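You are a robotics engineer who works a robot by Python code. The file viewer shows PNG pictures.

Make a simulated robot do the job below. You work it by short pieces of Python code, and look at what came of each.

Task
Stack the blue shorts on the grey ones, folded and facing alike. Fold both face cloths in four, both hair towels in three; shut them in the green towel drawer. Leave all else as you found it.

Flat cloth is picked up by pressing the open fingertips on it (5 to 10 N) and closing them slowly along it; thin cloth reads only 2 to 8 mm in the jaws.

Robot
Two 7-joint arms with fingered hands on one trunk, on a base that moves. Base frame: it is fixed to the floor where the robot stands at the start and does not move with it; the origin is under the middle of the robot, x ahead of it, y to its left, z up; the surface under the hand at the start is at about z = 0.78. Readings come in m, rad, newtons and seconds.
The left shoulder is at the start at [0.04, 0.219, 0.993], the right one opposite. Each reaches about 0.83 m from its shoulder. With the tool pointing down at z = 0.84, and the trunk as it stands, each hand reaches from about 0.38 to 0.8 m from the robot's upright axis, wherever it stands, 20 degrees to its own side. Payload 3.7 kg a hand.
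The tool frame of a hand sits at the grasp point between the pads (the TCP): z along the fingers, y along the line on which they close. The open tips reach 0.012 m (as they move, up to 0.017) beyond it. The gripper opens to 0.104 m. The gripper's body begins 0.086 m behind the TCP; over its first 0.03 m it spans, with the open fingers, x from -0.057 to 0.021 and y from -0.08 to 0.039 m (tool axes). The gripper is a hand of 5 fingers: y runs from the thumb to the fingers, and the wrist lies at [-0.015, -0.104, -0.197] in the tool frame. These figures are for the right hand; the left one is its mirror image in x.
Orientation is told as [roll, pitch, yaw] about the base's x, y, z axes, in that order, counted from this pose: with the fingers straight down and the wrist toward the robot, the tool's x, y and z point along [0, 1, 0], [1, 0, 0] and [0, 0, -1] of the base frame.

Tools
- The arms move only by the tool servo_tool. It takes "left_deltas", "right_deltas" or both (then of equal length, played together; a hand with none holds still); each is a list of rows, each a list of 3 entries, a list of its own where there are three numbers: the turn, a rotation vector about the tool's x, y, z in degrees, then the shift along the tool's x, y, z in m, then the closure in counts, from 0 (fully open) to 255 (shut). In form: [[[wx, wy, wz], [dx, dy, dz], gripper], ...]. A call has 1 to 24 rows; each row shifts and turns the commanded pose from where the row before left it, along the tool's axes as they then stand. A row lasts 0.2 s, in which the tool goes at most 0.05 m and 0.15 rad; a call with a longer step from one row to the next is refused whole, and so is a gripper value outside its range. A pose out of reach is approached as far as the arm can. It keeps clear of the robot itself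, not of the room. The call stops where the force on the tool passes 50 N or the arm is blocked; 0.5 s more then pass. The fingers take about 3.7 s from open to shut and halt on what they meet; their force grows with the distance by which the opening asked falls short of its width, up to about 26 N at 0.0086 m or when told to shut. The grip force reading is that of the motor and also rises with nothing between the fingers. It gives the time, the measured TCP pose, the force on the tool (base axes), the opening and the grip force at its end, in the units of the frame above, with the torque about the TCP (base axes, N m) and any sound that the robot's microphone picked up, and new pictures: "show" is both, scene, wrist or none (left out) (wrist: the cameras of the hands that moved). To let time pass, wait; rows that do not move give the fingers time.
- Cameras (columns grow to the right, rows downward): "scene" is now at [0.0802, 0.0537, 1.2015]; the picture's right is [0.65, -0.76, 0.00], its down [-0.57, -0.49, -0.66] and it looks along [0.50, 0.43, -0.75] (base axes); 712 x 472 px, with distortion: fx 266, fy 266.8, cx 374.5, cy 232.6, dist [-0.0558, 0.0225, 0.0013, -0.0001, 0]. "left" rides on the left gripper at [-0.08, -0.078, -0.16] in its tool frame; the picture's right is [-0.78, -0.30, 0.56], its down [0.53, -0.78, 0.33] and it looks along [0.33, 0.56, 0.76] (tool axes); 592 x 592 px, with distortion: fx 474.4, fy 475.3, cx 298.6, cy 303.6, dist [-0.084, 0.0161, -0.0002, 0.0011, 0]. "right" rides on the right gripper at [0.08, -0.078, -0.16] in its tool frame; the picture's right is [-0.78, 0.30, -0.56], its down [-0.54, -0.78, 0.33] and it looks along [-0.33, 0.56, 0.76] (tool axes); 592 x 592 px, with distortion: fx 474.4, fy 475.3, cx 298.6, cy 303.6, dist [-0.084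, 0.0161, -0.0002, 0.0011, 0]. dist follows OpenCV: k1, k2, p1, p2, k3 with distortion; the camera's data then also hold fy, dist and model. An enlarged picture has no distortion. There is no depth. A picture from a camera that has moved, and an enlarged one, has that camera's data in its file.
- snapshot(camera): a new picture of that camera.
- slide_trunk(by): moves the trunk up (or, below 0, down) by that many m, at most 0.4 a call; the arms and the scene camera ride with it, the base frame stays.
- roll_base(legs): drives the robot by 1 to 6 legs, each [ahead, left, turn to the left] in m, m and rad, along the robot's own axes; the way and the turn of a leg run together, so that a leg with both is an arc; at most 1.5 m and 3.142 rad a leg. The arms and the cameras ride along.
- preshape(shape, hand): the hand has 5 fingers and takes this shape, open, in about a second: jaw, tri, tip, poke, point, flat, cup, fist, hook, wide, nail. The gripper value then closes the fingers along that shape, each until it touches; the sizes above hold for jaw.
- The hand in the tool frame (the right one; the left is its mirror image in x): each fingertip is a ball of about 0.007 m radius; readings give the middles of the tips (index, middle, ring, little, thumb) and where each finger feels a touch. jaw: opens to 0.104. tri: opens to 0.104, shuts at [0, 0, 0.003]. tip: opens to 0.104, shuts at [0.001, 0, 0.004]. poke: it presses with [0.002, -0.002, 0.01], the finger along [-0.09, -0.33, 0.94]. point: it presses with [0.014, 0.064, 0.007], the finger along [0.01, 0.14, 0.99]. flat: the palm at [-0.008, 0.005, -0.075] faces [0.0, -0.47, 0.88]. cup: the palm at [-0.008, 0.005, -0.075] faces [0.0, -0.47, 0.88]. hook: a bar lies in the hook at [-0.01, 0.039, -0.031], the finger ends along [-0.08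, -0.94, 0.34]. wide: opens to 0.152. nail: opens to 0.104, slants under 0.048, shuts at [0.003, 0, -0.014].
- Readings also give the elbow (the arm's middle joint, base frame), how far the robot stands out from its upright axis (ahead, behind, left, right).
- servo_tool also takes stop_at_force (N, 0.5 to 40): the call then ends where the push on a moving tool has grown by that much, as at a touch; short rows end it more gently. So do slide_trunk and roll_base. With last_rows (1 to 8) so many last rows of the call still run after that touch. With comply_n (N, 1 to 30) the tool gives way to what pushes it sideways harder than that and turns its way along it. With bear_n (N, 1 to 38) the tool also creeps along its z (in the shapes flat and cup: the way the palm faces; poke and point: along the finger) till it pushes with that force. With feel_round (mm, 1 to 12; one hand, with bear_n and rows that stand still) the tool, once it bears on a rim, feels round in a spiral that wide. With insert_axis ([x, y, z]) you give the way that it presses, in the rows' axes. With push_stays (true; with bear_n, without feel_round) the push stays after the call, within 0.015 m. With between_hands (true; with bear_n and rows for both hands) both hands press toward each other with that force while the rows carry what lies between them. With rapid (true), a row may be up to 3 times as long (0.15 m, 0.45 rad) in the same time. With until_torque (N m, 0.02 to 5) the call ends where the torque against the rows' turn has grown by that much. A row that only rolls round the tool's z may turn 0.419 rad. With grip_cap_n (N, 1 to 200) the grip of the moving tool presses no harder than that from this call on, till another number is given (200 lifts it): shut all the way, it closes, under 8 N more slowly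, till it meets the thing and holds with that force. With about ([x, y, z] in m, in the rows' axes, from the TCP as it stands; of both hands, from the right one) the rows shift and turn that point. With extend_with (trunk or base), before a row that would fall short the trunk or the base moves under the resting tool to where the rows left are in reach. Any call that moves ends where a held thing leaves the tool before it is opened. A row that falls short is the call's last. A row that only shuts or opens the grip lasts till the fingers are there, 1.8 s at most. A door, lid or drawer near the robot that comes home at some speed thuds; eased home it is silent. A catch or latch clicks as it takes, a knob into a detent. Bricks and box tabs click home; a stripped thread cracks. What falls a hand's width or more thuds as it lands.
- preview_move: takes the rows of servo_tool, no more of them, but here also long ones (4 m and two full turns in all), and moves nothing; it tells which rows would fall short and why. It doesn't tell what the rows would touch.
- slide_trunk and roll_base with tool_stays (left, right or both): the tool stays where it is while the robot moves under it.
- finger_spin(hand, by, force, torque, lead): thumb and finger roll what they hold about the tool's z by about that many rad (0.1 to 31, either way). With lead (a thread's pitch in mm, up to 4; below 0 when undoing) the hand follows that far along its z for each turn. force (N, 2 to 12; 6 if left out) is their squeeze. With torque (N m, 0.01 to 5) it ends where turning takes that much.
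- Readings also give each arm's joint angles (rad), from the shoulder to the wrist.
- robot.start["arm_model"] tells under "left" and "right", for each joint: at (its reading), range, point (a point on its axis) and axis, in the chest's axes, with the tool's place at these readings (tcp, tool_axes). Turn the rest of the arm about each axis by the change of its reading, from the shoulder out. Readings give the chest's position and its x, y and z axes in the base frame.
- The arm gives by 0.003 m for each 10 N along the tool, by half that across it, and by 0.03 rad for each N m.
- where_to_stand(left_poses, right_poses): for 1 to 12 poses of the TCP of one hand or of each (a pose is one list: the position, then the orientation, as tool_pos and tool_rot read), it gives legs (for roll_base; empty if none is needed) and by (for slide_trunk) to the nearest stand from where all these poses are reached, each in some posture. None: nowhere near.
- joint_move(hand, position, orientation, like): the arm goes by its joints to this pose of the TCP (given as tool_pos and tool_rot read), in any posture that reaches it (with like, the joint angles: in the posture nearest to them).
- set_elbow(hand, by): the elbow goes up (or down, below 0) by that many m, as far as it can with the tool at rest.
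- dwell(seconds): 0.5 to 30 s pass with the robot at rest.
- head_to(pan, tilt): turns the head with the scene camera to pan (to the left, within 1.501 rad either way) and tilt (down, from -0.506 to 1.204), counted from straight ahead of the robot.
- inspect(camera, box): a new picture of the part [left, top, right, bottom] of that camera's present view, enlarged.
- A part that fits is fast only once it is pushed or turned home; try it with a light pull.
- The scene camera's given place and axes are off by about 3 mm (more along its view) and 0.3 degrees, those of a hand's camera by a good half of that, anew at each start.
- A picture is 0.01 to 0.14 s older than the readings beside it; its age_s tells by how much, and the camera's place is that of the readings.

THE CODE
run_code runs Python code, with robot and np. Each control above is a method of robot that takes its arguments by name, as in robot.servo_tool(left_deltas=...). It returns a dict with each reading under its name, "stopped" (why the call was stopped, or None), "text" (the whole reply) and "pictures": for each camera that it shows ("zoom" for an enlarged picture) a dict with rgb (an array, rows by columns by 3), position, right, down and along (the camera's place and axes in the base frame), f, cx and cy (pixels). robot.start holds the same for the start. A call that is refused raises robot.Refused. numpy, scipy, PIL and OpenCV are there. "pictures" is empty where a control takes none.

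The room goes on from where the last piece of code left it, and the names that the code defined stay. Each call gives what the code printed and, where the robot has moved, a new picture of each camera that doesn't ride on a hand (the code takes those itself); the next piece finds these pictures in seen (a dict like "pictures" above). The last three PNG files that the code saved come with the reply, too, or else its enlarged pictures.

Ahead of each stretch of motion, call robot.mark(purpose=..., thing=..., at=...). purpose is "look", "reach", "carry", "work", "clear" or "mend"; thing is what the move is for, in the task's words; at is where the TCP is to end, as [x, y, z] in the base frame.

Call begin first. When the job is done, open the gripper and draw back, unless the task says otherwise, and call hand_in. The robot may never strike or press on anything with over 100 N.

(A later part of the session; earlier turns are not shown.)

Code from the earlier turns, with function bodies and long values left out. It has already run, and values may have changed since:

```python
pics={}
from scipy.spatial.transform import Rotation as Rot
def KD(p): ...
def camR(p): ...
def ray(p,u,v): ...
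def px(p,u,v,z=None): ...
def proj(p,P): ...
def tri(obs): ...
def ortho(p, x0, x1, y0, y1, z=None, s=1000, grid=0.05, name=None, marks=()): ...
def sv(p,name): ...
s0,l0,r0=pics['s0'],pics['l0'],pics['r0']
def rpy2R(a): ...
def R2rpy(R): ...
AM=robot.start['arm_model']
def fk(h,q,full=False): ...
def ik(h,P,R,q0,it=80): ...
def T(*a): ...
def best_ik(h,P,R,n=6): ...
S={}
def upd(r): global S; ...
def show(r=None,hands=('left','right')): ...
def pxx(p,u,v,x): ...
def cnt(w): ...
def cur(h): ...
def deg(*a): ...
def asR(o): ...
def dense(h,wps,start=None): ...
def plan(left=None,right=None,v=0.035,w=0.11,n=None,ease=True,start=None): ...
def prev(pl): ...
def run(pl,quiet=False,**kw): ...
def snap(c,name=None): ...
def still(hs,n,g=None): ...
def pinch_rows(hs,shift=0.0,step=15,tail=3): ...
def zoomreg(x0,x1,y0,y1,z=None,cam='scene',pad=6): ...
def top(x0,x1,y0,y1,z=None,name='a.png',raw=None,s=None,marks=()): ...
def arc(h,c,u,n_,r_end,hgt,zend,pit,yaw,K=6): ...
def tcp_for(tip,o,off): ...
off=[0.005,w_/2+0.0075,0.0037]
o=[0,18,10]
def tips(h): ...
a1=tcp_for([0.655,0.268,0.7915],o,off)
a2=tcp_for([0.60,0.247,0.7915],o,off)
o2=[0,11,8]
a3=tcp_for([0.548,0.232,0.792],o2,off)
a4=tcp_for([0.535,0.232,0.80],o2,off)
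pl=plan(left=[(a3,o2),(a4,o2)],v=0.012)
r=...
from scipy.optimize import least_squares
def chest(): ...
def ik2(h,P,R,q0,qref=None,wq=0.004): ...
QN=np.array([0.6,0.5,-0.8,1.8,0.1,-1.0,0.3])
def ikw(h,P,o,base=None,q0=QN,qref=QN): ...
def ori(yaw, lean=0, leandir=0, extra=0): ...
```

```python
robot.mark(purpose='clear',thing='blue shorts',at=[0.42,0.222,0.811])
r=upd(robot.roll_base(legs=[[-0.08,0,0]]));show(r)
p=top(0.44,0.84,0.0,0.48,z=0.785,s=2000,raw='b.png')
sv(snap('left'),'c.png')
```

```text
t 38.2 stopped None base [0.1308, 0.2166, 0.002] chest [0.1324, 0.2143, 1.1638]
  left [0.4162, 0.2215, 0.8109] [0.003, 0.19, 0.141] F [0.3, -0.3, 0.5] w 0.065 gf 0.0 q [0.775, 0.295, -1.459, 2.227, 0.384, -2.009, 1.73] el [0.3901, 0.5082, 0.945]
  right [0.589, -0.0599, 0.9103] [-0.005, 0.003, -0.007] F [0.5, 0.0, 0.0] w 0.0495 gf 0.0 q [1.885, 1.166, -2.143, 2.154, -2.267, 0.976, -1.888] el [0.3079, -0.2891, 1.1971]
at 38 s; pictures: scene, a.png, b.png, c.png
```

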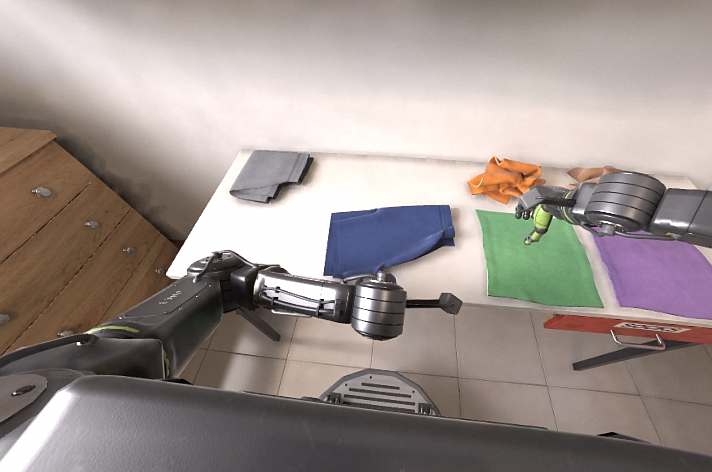

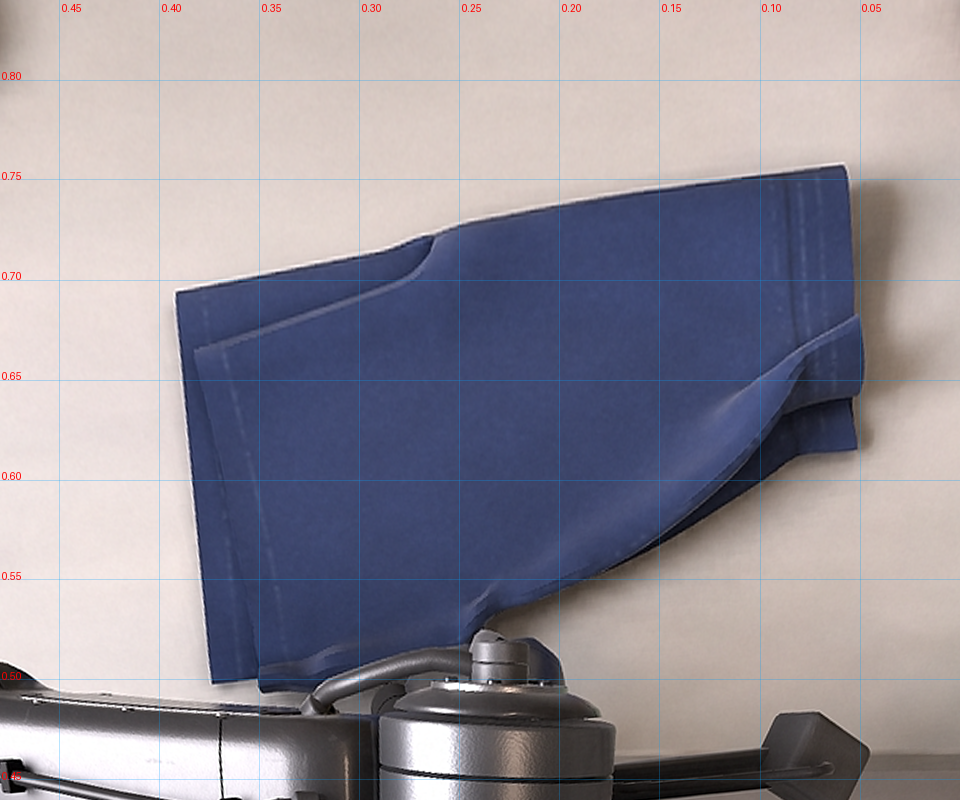

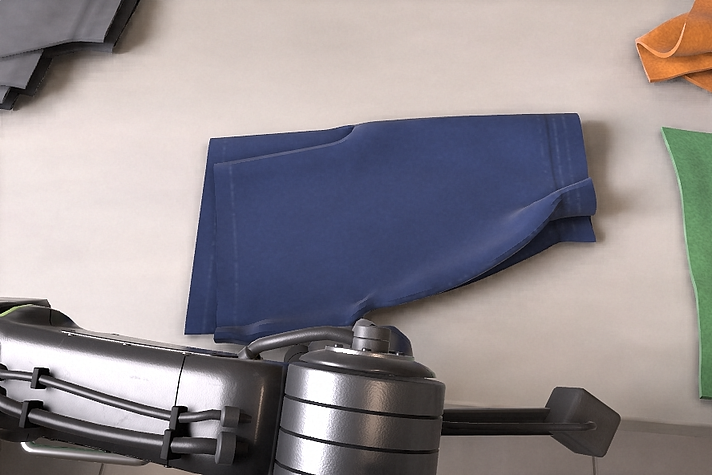

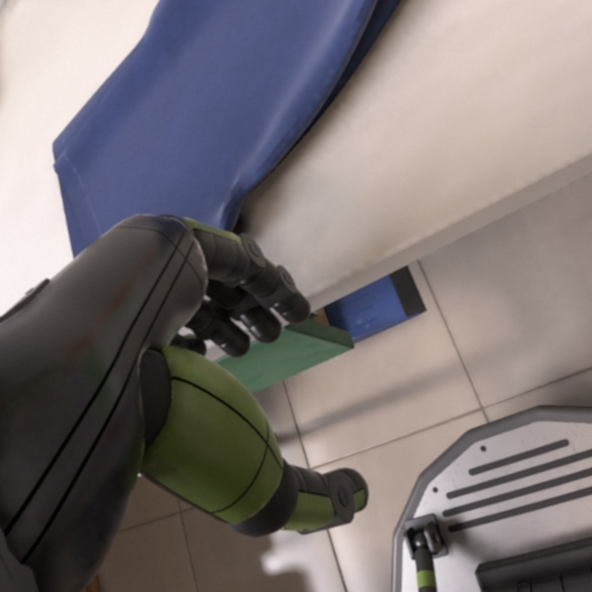

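```python
def jsim(h,q1,n=11):
    c,A=chest();q0=np.array(S[h+'_joint angles'])
    for f in np.linspace(0,1,n):
        P,R,pts,ax=fk(h,q0+(q1-q0)*f,True)
        cam=P+R@np.array([0.08 if h=='right' else -0.08,-0.078,-0.16])
        print('%.1f'%f,'tcp',c+A@P,'wrist',c+A@pts[5],'elbow',c+A@pts[3],'cam',c+A@cam)
oR=ori(95.5,25,5.5);oL=ori(-84.5,25,5.5)
q,e,el=ikw('right',[0.68,0.07,0.87],oR);print(q,e,el);qR=q
jsim('right',q)
```

```text
[ 0.726  0.542 -0.564  1.554  1.26  -1.305 -1.296] 0.0002684630600997492 [ 0.368 -0.161  0.967]
0.0 tcp [ 0.589 -0.061  0.911] wrist [ 0.484 -0.075  1.108] elbow [ 0.308 -0.292  1.196] cam [0.511 0.02  1.071]
0.1 tcp [0.579 0.04  0.928] wrist [ 0.504 -0.058  1.114] elbow [ 0.329 -0.282  1.186] cam [0.531 0.044 1.117]
0.2 tcp [0.581 0.128 0.984] wrist [ 0.522 -0.041  1.118] elbow [ 0.348 -0.271  1.172] cam [0.56  0.047 1.161]
0.3 tcp [0.605 0.181 1.066] wrist [ 0.539 -0.025  1.122] elbow [ 0.364 -0.259  1.154] cam [0.597 0.03  1.19 ]
0.4 tcp [0.652 0.188 1.144] wrist [ 0.554 -0.012  1.124] elbow [ 0.378 -0.247  1.133] cam [ 0.634 -0.001  1.192]
0.5 tcp [0.716 0.152 1.188] wrist [ 0.568 -0.003  1.124] elbow [ 0.387 -0.233  1.108] cam [ 0.661 -0.033  1.163]
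0.6 tcp [0.777 0.095 1.177] wrist [0.581 0.002 1.122] elbow [ 0.393 -0.22   1.082] cam [ 0.67  -0.054  1.111]
0.7 tcp [0.814 0.042 1.11 ] wrist [0.594 0.    1.115] elbow [ 0.394 -0.205  1.054] cam [ 0.656 -0.057  1.052]
0.8 tcp [0.808 0.019 1.011] wrist [ 0.605 -0.007  1.102] elbow [ 0.39  -0.191  1.025] cam [ 0.624 -0.044  1.005]
0.9 tcp [0.759 0.033 0.92 ] wrist [ 0.615 -0.021  1.083] elbow [ 0.381 -0.176  0.995] cam [ 0.584 -0.027  0.982]
1.0 tcp [0.68 0.07 0.87] wrist [ 0.62  -0.04   1.055] elbow [ 0.368 -0.161  0.967] cam [ 0.548 -0.021  0.981]
at 38 s; pictures: none, as the robot has not moved
```

```python
pL,_=cur('left')
pl=plan(left=[([0.44,0.25,0.87],[0,5,-10],cnt(0.06)),([0.58,0.33,0.90],ori(-55,12,5.5),cnt(0.055)),([0.675,0.33,0.88],oL,cnt(0.052))],v=0.04,w=0.135)
if prev(pl):
    robot.mark(purpose='reach',thing='blue shorts',at=[0.675,0.33,0.88])
    r=run(pl,show='wrist');sv(r['pictures']['left'],'b.png')
    robot.mark(purpose='mend',thing='blue shorts',at=[0.68,0.06,0.87])
    try:
        r=upd(robot.joint_move(hand='right',position=[0.68,0.06,0.87],orientation=R2rpy(oR).tolist(),like=qR.tolist()));show(r)
    except robot.Refused as e: print('refused',e)
    p=top(0.44,0.84,0.0,0.48,z=0.785,s=2000)
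    sv(snap('right'),'c.png')
```

```text
15 rows: every row is in reach
left fingertips at the last pose, as now bent (base frame): [[0.676, 0.29, 0.874], [0.691, 0.292, 0.881], [0.704, 0.293, 0.891], [0.713, 0.292, 0.909], [0.673, 0.371, 0.877]]
t 41.6 stopped None base [0.131, 0.2167, 0.002] chest [0.1342, 0.2152, 1.1644]
  left [0.676, 0.3307, 0.8798] [0.431, -0.005, -1.475] F [0.0, -0.2, 0.1] w 0.052 gf 0.0 q [1.379, 0.792, -1.621, 1.691, 1.473, -0.639, -0.737] el [0.4051, 0.6459, 1.119]
  * left joints allow a turn about the tool's z of [2.967, -2.967]
t 46.7 stopped None base [0.131, 0.2167, 0.002] chest [0.1346, 0.2158, 1.1635]
  left [0.6758, 0.3311, 0.8799] [0.431, -0.005, -1.475] F [0.2, -0.2, 0.1] w 0.052 gf 0.0 q [1.381, 0.794, -1.621, 1.696, 1.47, -0.641, -0.731] el [0.404, 0.647, 1.118]
  right [0.6802, 0.0606, 0.87] [-0.44, -0.002, 1.663] F [0.0, -0.4, 0.3] w 0.0495 gf 0.1 q [0.717, 0.576, -0.557, 1.566, 1.292, -1.297, -1.311] el [0.3619, -0.1681, 0.9701]
at 47 s; pictures: scene, b.png, a.png, c.png
```

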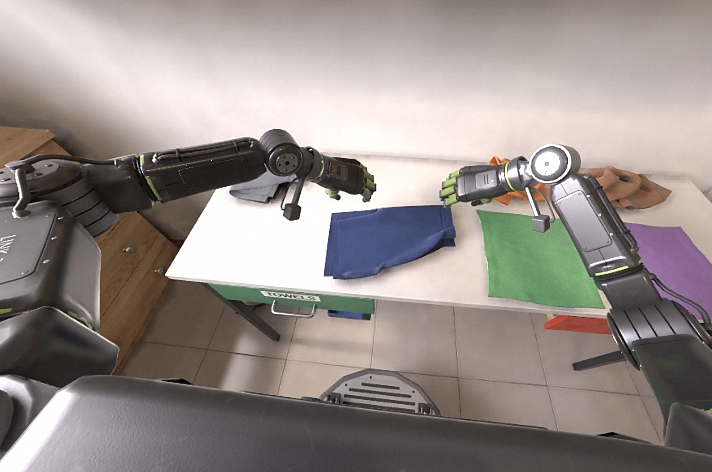

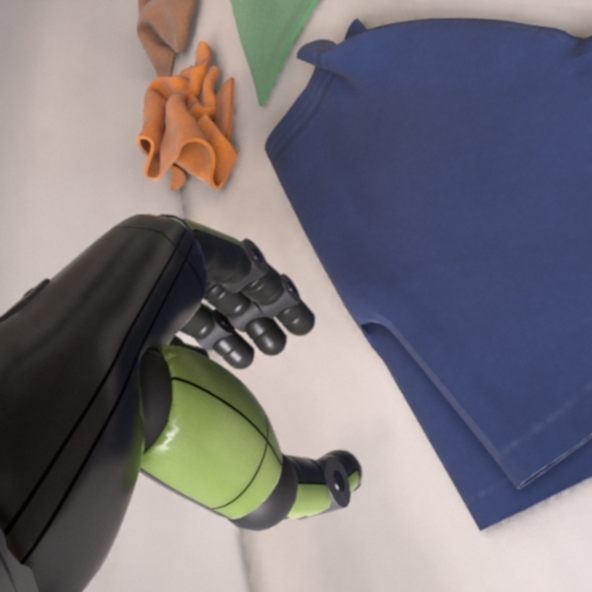

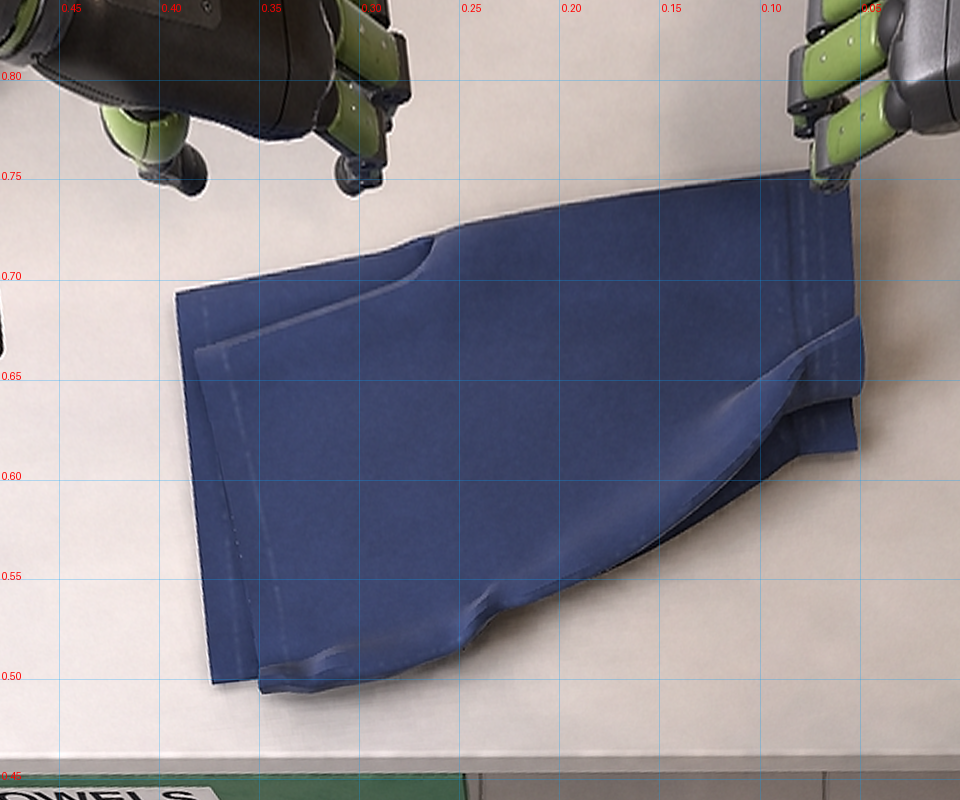

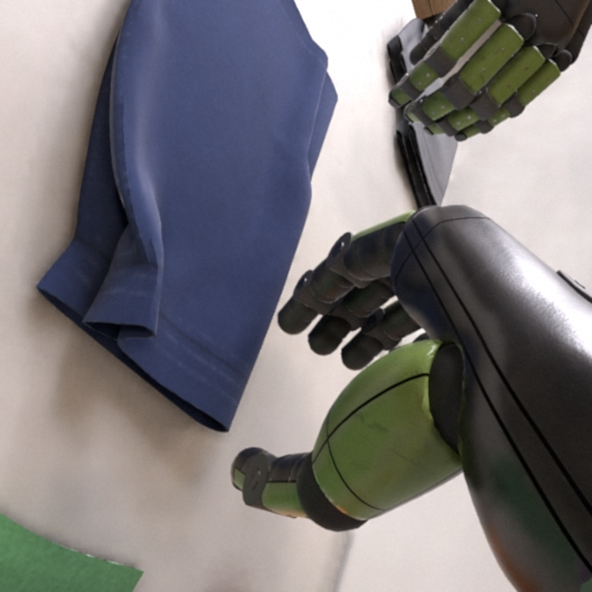

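```python
Rp=snap('right');Lp=snap('left')
uv=proj(p,[0.682,0.051,0.785])[0]
print(tri([(Rp,157,334),(p,*uv)]),tri([(Rp,157,334),(Lp,297,57),(p,*uv)]))
uv=proj(p,[0.644,0.049,0.785])[0];print(tri([(Rp,84,322),(p,*uv)]))
uv=proj(p,[0.616,0.052,0.785])[0];print(tri([(Rp,37,288),(p,*uv)]))
uv=proj(p,[0.757,0.058,0.785])[0];print(tri([(Rp,229,432),(p,*uv)]),tri([(Rp,229,432),(Lp,265,148)]))
uv=proj(p,[0.694,0.392,0.785])[0];print(tri([(Lp,480,530),(p,*uv)]))
sv(zoomreg(0.47,0.57,0.22,0.40,pad=10),'a.png')
sv(robot.inspect(camera='right',box=[20,180,200,360])['pictures']['zoom'],'b.png')
```

```text
(array([0.646, 0.063, 0.824]), [0.004043649480646125, 0.0040436494806461954]) (array([0.656, 0.065, 0.815]), [0.008247620604195234, 0.006869450841743133, 0.005320238905520594])
(array([0.626, 0.054, 0.803]), [0.0038270879308527454, 0.003827087930852711])
(array([0.605, 0.054, 0.795]), [0.0036608053237756582, 0.003660805323775797])
(array([0.732, 0.065, 0.805]), [0.005346105733274346, 0.005346105733274283]) (array([0.741, 0.071, 0.797]), [0.0060163072740796785, 0.006016307274079653])
(array([0.709, 0.397, 0.768]), [0.0008944532433661725, 0.0008944532433663753])
at 47 s; pictures: a.png, b.png
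```

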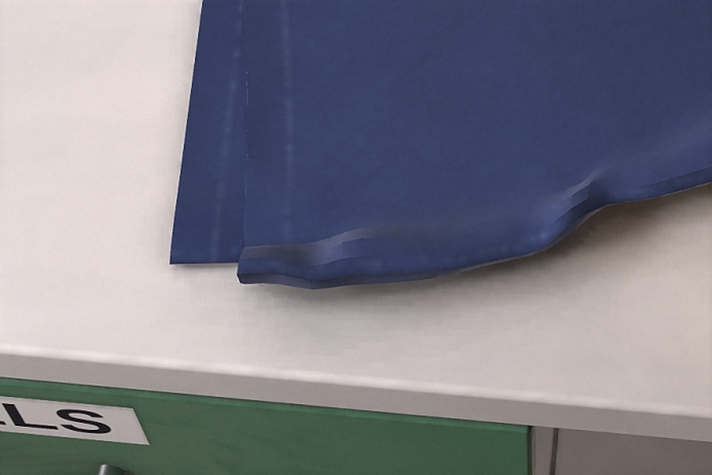

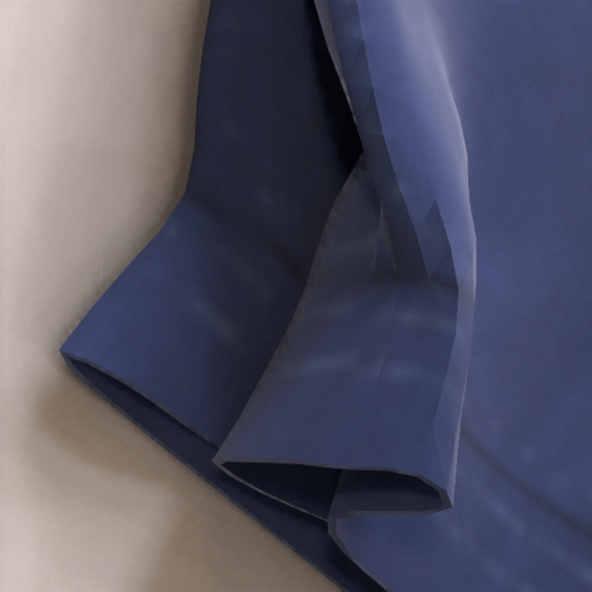

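```python
offR=[0.006,0.033,0.004]
w1=tcp_for([0.688,0.077,0.815],oR,offR);w2=tcp_for([0.672,0.076,0.802],oR,offR);w3=tcp_for([0.60,0.070,0.799],oR,offR);w4=tcp_for([0.585,0.069,0.803],oR,offR)
pl=plan(right=[(w1,oR),(w2,oR),(w3,oR),(w4,oR)],v=0.015)
if prev(pl):
    robot.mark(purpose='mend',thing='blue shorts',at=[float(x) for x in w4])
    r=run(pl,show='wrist');sv(r['pictures']['right'],'b.png')
    p=top(0.44,0.84,0.0,0.48,z=0.785,s=2000)
    sv(snap('left'),'c.png')
```

```text
13 rows: every row is in reach
right fingertips at the last pose, as now bent (base frame): [[0.585, 0.067, 0.803], [0.6, 0.068, 0.811], [0.613, 0.07, 0.821], [0.622, 0.073, 0.838], [0.596, 0.003, 0.807]]
t 49.6 stopped None base [0.131, 0.2167, 0.002] chest [0.1341, 0.2154, 1.1635]
  right [0.5918, 0.0355, 0.8099] [-0.429, -0.002, 1.672] F [0.4, -0.6, -0.2] w 0.0495 gf 0.1 q [0.386, 0.752, -0.494, 1.831, 1.302, -1.155, -1.321] el [0.277, -0.2129, 0.9502]
  * right joints allow a turn about the tool's z of [1.745, -3.491]
at 50 s; pictures: scene, b.png, a.png, c.png
```

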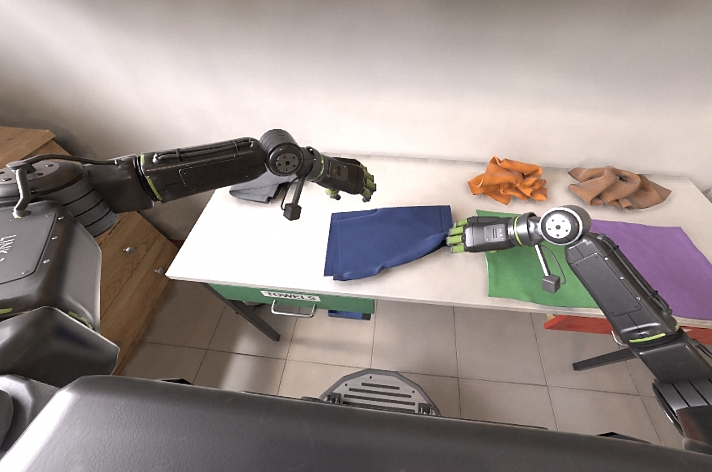

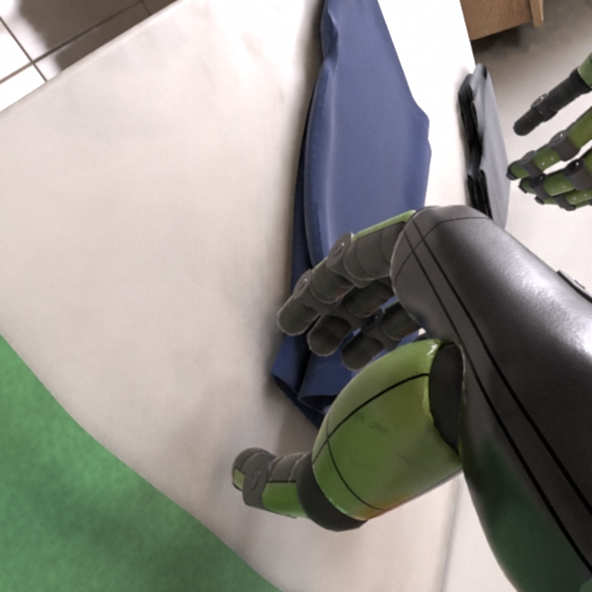

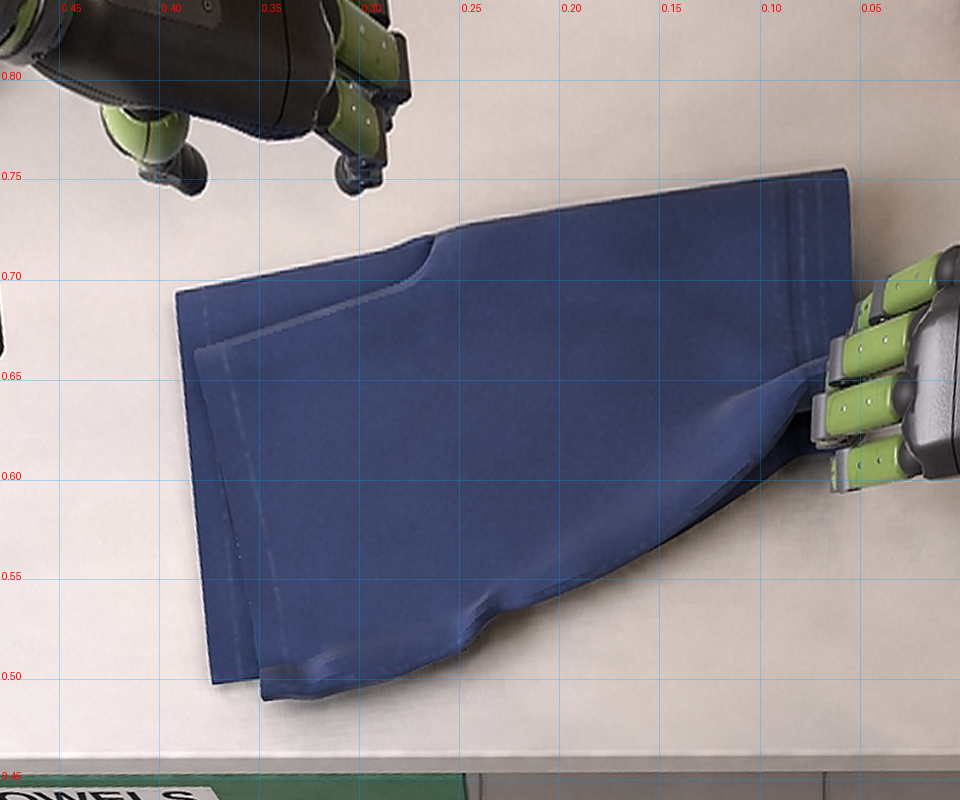

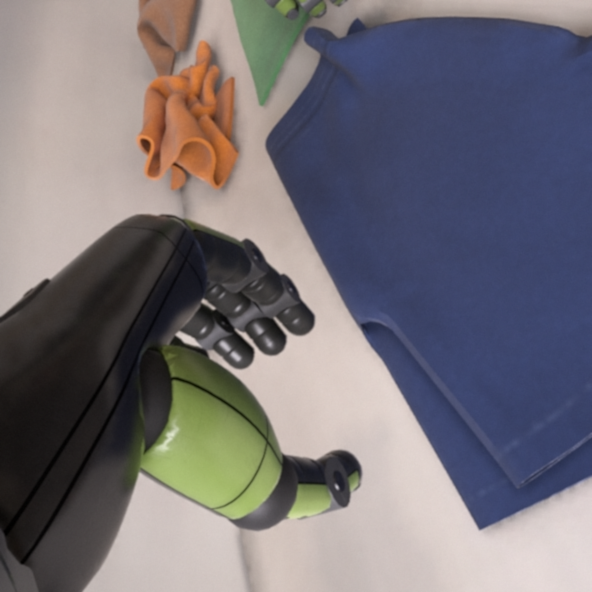

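```python
sv(robot.inspect(camera='left',box=[270,0,390,120])['pictures']['zoom'],'a.png')
sv(robot.inspect(camera='right',box=[230,200,450,440])['pictures']['zoom'],'b.png')
sv(zoomreg(0.57,0.70,0.03,0.16,pad=10),'c.png')
```

```text
at 50 s; pictures: a.png, b.png, c.png
```

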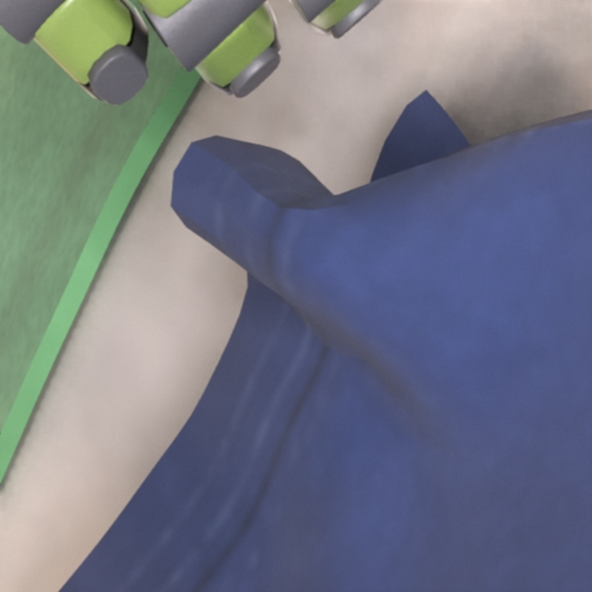

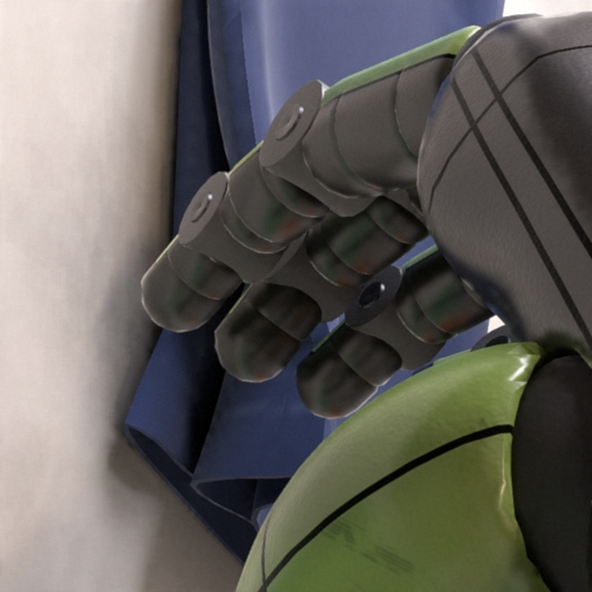

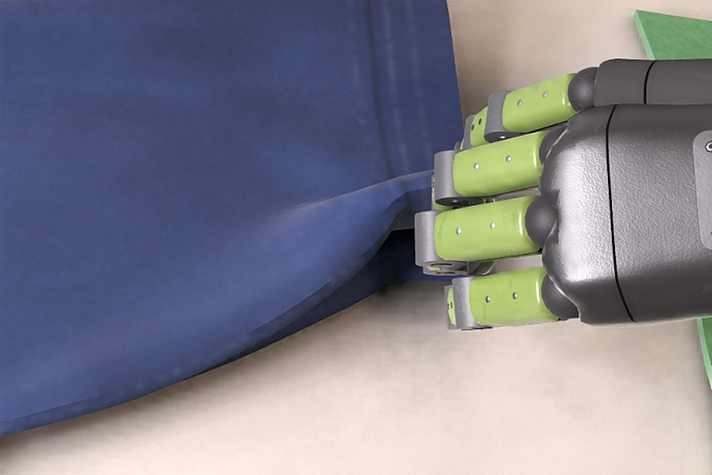

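```python
oR=ori(95.5,25,5.5,-3);oL=ori(-84.5,25,5.5,-3)
pR,_=cur('right');pL,_=cur('left');g=cnt(0.055)
pl=plan(right=[(pR+[-0.02,0.02,0.03],oR,g),([0.553,0.20,0.84],oR,g),([0.553,0.226,0.803],oR,g)],
        left=[([0.678,0.30,0.87],oL,g),([0.678,0.255,0.845],oL,g),([0.678,0.2385,0.803],oL,g)],v=0.03)
prev(pl)
```

```text
10 rows: every row is in reach
left fingertips at the last pose, as now bent (base frame): [[0.677, 0.204, 0.798], [0.692, 0.206, 0.805], [0.705, 0.206, 0.816], [0.714, 0.206, 0.833], [0.677, 0.272, 0.798]]
right fingertips at the last pose, as now bent (base frame): [[0.546, 0.257, 0.797], [0.561, 0.259, 0.804], [0.574, 0.26, 0.815], [0.583, 0.262, 0.832], [0.558, 0.193, 0.798]]
at 50 s; pictures: scene
```

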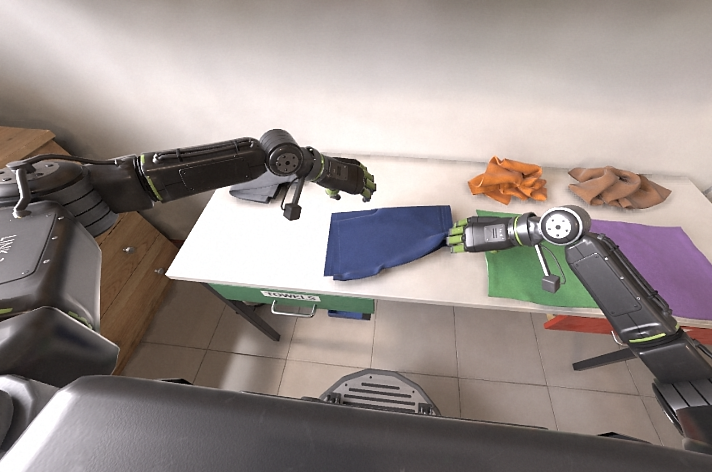

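```python
robot.mark(purpose='reach',thing='blue shorts',at=[0.68,0.2385,0.795])
r=run(pl,show='wrist');sv(r['pictures']['left'],'b.png');sv(r['pictures']['right'],'c.png')
p=zoomreg(0.44,0.84,0.0,0.48);sv(p,'a.png');print(tips('left'),tips('right'))
```

```text
t 52.5 stopped None base [0.131, 0.2167, 0.002] chest [0.1341, 0.2161, 1.1645]
  left [0.678, 0.2383, 0.8027] [0.44, -0.045, -1.496] F [0.1, -0.2, 0.2] w 0.0542 gf 0.0 q [1.232, 0.531, -1.665, 1.517, 1.225, -0.492, -0.557] el [0.4389, 0.578, 1.069]
  right [0.5527, 0.2258, 0.8019] [-0.436, -0.045, 1.689] F [0.1, -0.6, 0.0] w 0.0545 gf 0.1 q [0.438, 0.379, -0.778, 1.906, 0.84, -1.148, -0.939] el [0.311, -0.108, 0.899]
  * left joints allow a turn about the tool's z of [2.793, -1.047]
  * right joints allow a turn about the tool's z of [1.222, -3.84]
[[0.676 0.204 0.798]
 [0.692 0.206 0.806]
 [0.704 0.206 0.816]
 [0.714 0.206 0.834]
 [0.677 0.274 0.798]] [[0.545 0.26  0.798]
 [0.561 0.262 0.804]
 [0.572 0.263 0.815]
 [0.582 0.265 0.833]
 [0.558 0.191 0.797]]
at 53 s; pictures: scene, b.png, c.png, a.png
```

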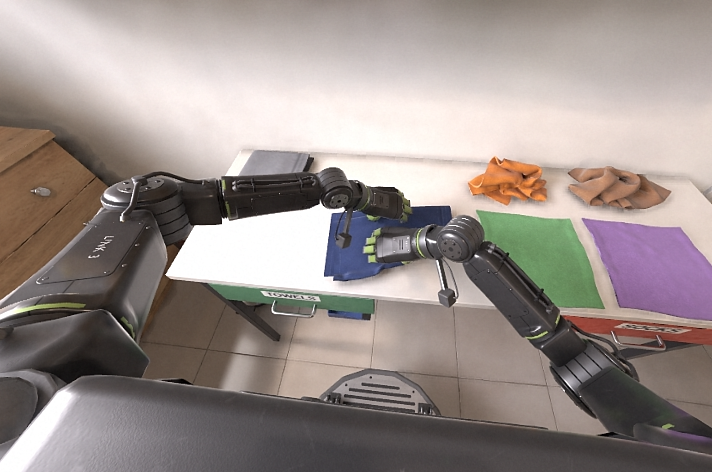

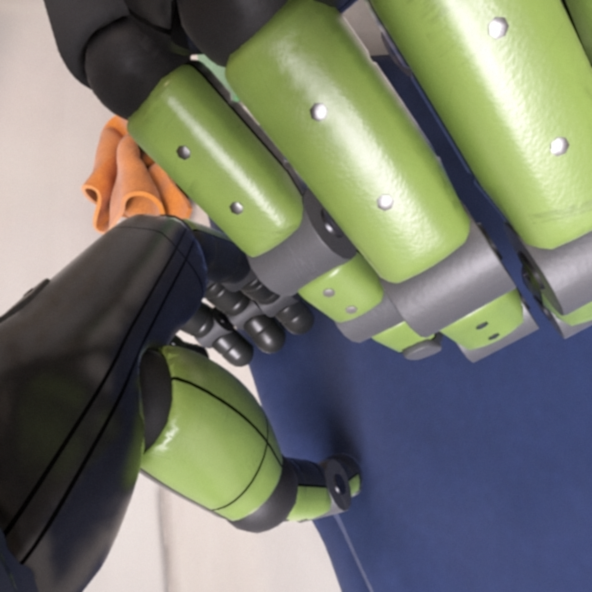

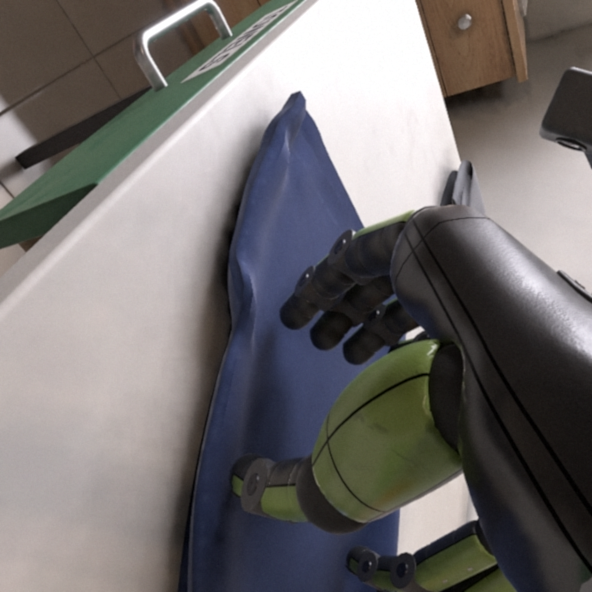

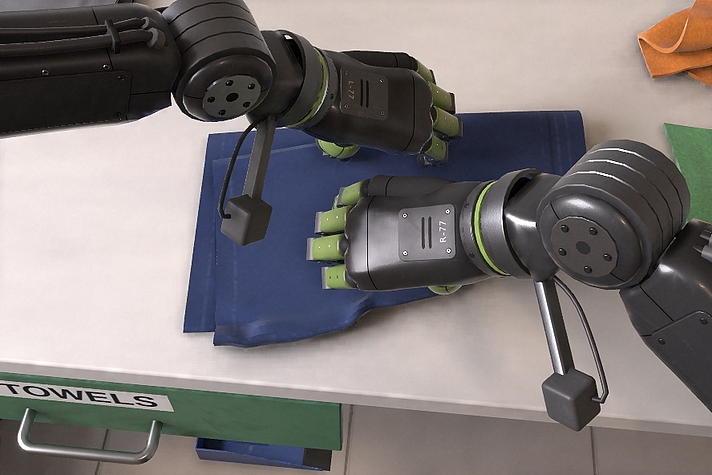

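```python
def cat(*pls):
    out={}
    for pl in pls:
        for k,v in pl.items(): out.setdefault(k,[]).extend(v)
    return out
robot.mark(purpose='work',thing='blue shorts',at=[0.682,0.2385,0.793])
r=run(cat(still(['left','right'],8),pinch_rows(['left','right'],-0.005)),bear_n=8,show='wrist')
sv(r['pictures']['left'],'b.png');sv(r['pictures']['right'],'c.png')
p=zoomreg(0.44,0.84,0.0,0.48);sv(p,'a.png');print(tips('left'),tips('right'))
```

```text
t 58.4 stopped None base [0.131, 0.2167, 0.002] chest [0.1321, 0.2159, 1.1647]
  left [0.6839, 0.2401, 0.7949] [0.443, -0.058, -1.499] F [-1.1, -1.9, 9.3] w 0.0127 gf 25.6 q [1.216, 0.518, -1.667, 1.464, 1.286, -0.459, -0.635] el [0.4389, 0.5739, 1.0641]
  right [0.56, 0.2242, 0.7933] [-0.443, -0.056, 1.691] F [-0.1, 0.6, 9.6] w 0.012 gf 26.3 q [0.438, 0.38, -0.778, 1.859, 0.864, -1.107, -0.981] el [0.3109, -0.108, 0.9001]
  * left_mean force [-1.23, -1.99, 9.32]
  * right_mean force [0.74, 0.97, 10.25]
  * left joints allow a turn about the tool's z of [2.793, -1.222]
  * right joints allow a turn about the tool's z of [1.222, -3.84]
[[0.682 0.223 0.79 ]
 [0.696 0.227 0.798]
 [0.709 0.233 0.806]
 [0.718 0.233 0.825]
 [0.682 0.241 0.795]] [[0.556 0.239 0.788]
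 [0.569 0.239 0.796]
 [0.584 0.236 0.806]
 [0.592 0.237 0.823]
 [0.56  0.222 0.794]]
at 59 s; pictures: scene, b.png, c.png, a.png
```

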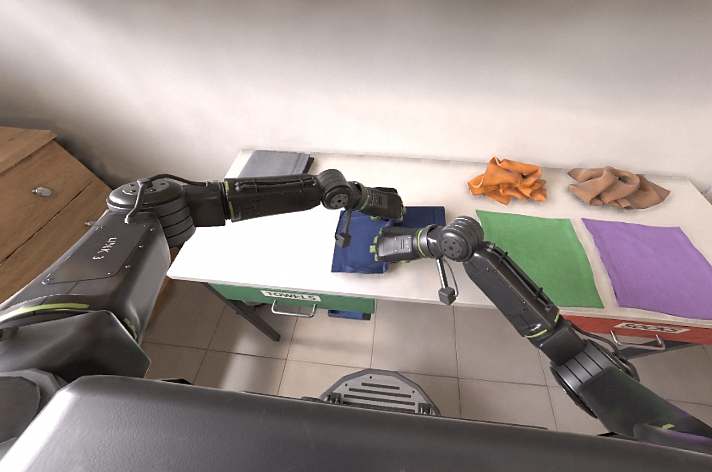

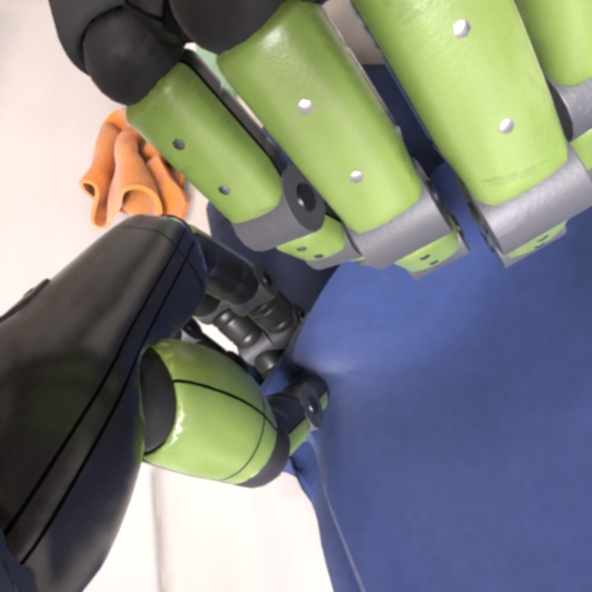

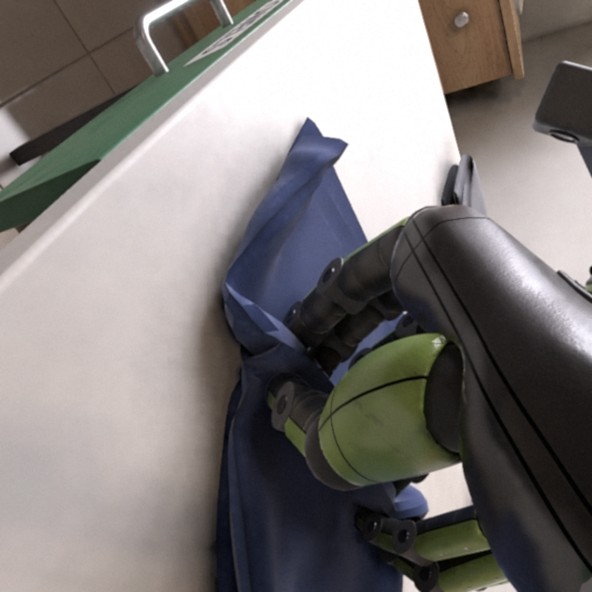

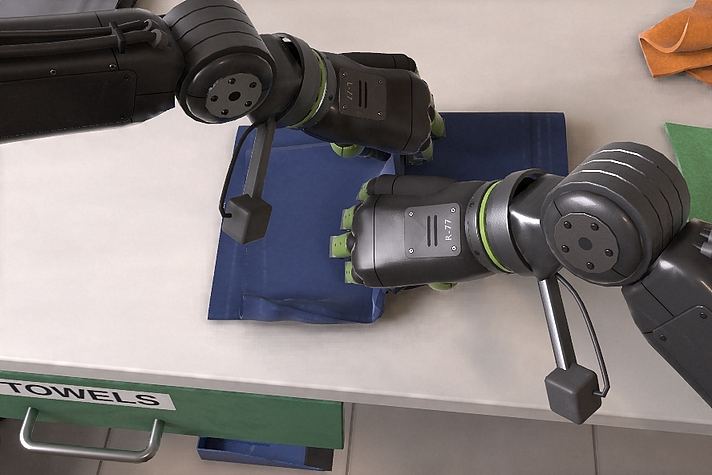

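```python
pL,RL=cur('left');pR,RR=cur('right');d=np.linalg.norm((pL-pR)[:2]);print(d,np.degrees(np.arctan2(*(pL-pR)[1::-1])))
oR2=ori(90,25,0,-3);oL2=ori(-90,25,0,-3)
mid=(pL+pR)/2
pl=plan(left=[(pL+[0,0,0.06],None),([mid[0]+d/2+0.001,0.25,0.99],oL2)],right=[(pR+[0,0,0.06],None),([mid[0]-d/2-0.001,0.25,0.99],oR2)],v=0.025)
if prev(pl):
    robot.mark(purpose='carry',thing='blue shorts',at=[float(mid[0]+d/2),0.25,0.99])
    r=run(pl,show='wrist');sv(r['pictures']['left'],'b.png');sv(r['pictures']['right'],'c.png')
    p=zoomreg(0.44,0.84,0.0,0.48,z=0.88);sv(p,'a.png')
```

```text
0.12491605181080602 7.31275877338267
10 rows: every row is in reach
left fingertips at the last pose, as now bent (base frame): [[0.683, 0.234, 0.979], [0.697, 0.236, 0.987], [0.711, 0.241, 0.995], [0.72, 0.24, 1.014], [0.685, 0.251, 0.985]]
right fingertips at the last pose, as now bent (base frame): [[0.557, 0.265, 0.979], [0.57, 0.264, 0.986], [0.584, 0.26, 0.996], [0.592, 0.26, 1.013], [0.558, 0.248, 0.985]]
t 61.0 stopped None base [0.131, 0.2166, 0.002] chest [0.1349, 0.2164, 1.164]
  left [0.6848, 0.2507, 0.9847] [0.433, -0.031, -1.592] F [-3.8, 0.3, -0.5] w 0.0055 gf 26.4 q [1.527, 0.609, -1.497, 1.625, 1.616, -0.838, -0.747] el [0.444, 0.5999, 1.1539]
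  right [0.5607, 0.2503, 0.984] [-0.436, -0.03, 1.59] F [4.3, -1.1, -0.9] w 0.0053 gf 26.2 q [0.827, 0.213, -0.712, 2.061, 0.887, -1.595, -0.517] el [0.412, -0.0581, 0.964]
  * left joints allow a turn about the tool's z of [2.443, -1.047]
  * right joints allow a turn about the tool's z of [1.571, -3.316]
at 62 s; pictures: scene, b.png, c.png, a.png
```

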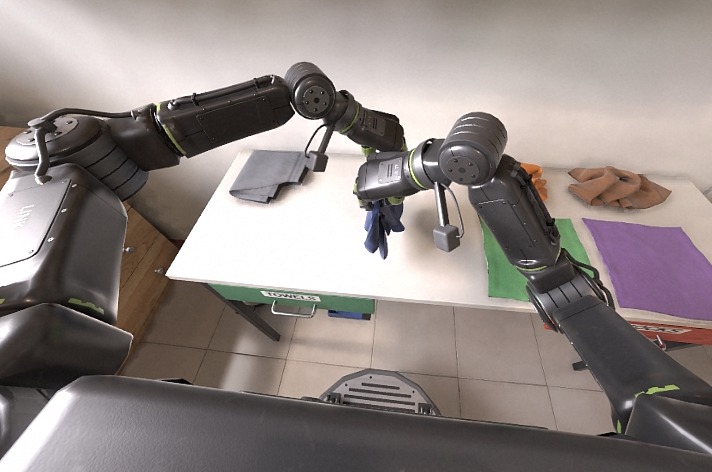

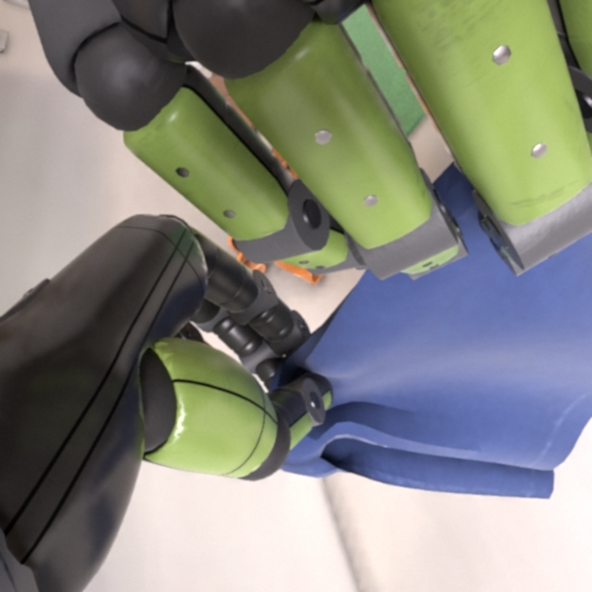

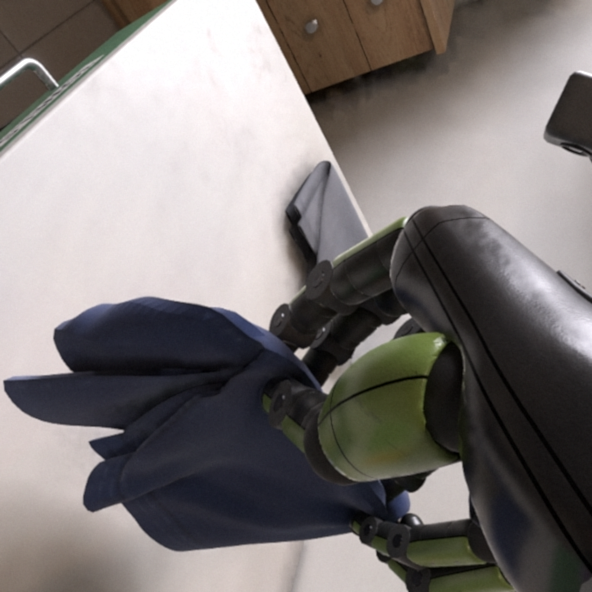

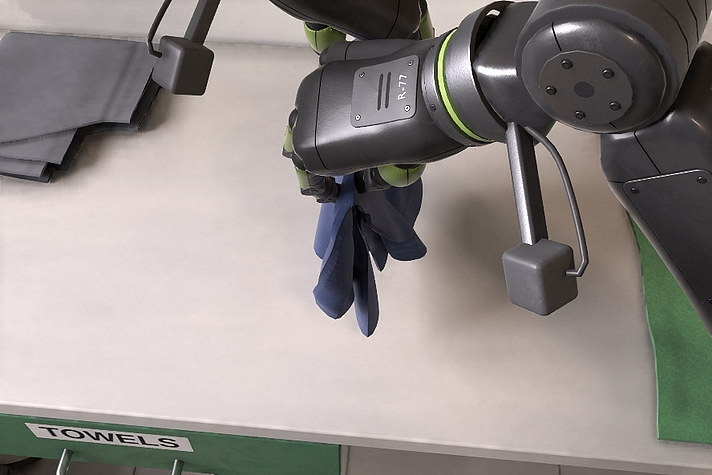

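```python
Rp=snap('right');Lp=snap('left');Sp=p
print('waist near low',tri([(Rp,85,508),(Sp,418,258)]),'leg tip',tri([(Rp,5,383),(Sp,367,336)]))
r=upd(robot.head_to(pan=0.75,tilt=0.85));pics['s5']=r['pictures']['scene']
gz=zoomreg(0.70,0.96,0.48,0.76,z=0.79);sv(gz,'a.png')
rz=robot.inspect(camera='right',box=[260,140,400,280])['pictures']['zoom'];sv(rz,'b.png')
```

```text
waist near low (array([0.587, 0.195, 0.865]), [0.004120034490152755, 0.004120034490152763]) leg tip (array([0.52 , 0.231, 0.846]), [0.0028405216652267313, 0.0028405216652267664])
at 66 s; pictures: scene, a.png, b.png
```

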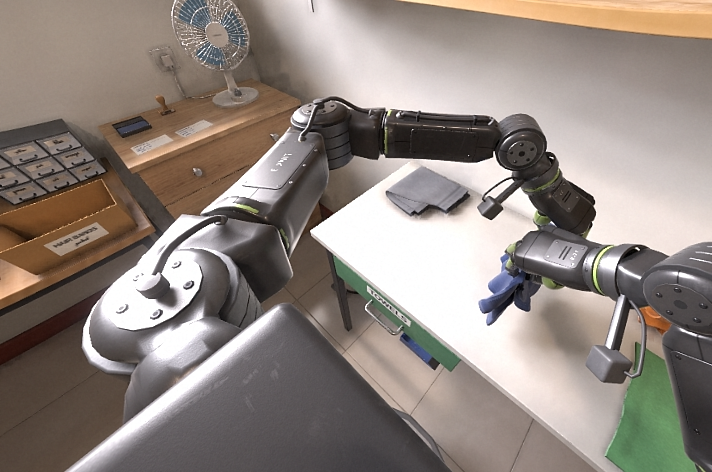

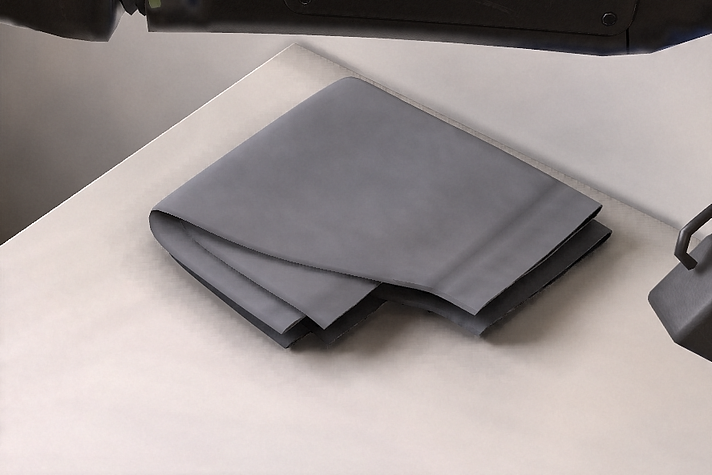

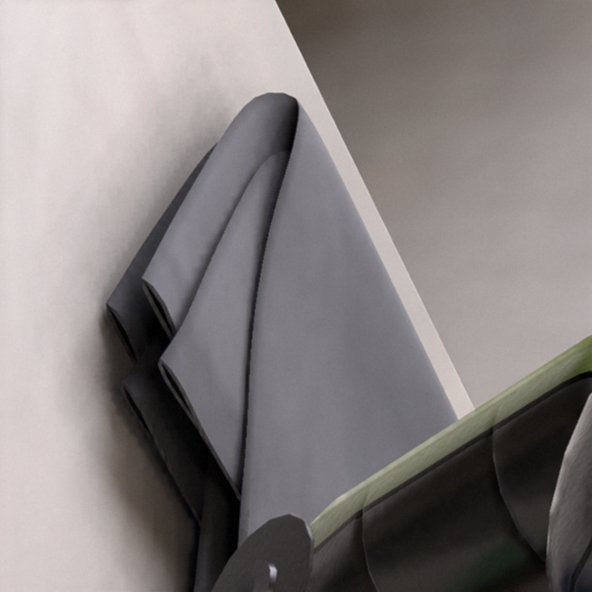

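```python
zg=pics['zg'];s5=pics['s5']
for nme,a_,b_,c_ in(('hem1',(324,330),(160,360),(384,385)),('dark hem2',(290,347),(107,303),(357,422)),('hem2',(281,333),(143,278),(338,413)),('fold top near',(160,211),(298,100),(135,343))):
    print(nme,tri([(gz,*a_),(rz,*b_),(zg,*c_)]),tri([(gz,*a_),(zg,*c_)])[0])
print('waist near',tri([(gz,475,315),(zg,531,291),(pics['grey0'],423,291)]),'waist far',tri([(gz,600,205),(zg,603,119),(pics['grey0'],570,200)]))
for z in(0.81,0.82):print([px(gz,*uv,z) for uv in((475,315),(600,205),(345,77),(160,211))])
print('side table',tri([(s5,141,226),(s0,130,152)]))
print('shelf left',px(s5,400,0,1.309))
```

```text
hem1 (array([0.711, 0.564, 0.809]), [0.004685043707332234, 0.00861114116962576, 0.003940380129473586]) [0.711 0.56  0.815]
dark hem2 (array([0.697, 0.576, 0.795]), [0.006014007893135966, 0.009693127124660571, 0.003760737883621359]) [0.69  0.567 0.813]
hem2 (array([0.694, 0.58 , 0.807]), [0.0050704594629287746, 0.008500625248497633, 0.0034687609945173777]) [0.69  0.574 0.819]
fold top near (array([0.716, 0.688, 0.819]), [0.005231621938478188, 0.010406499125132578, 0.005333985241668596]) [0.725 0.692 0.815]
waist near (array([0.789, 0.512, 0.804]), [0.0010104198041132315, 0.0016884232584389602, 0.000827106231503436]) waist far (array([0.914, 0.505, 0.81 ]), [0.0006434195043607033, 0.001467153280138437, 0.0012741654667266689])
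[array([0.783, 0.508, 0.81 ]), array([0.916, 0.506, 0.81 ]), array([0.917, 0.697, 0.81 ]), array([0.731, 0.697, 0.81 ])]
[array([0.773, 0.504, 0.82 ]), array([0.903, 0.502, 0.82 ]), array([0.905, 0.69 , 0.82 ]), array([0.721, 0.689, 0.82 ])]
side table (array([0.116, 1.282, 0.699]), [0.018285941533788916, 0.018285941533788715])
shelf left [0.629 0.604 1.309]
at 66 s; pictures: none, as the robot has not moved
```

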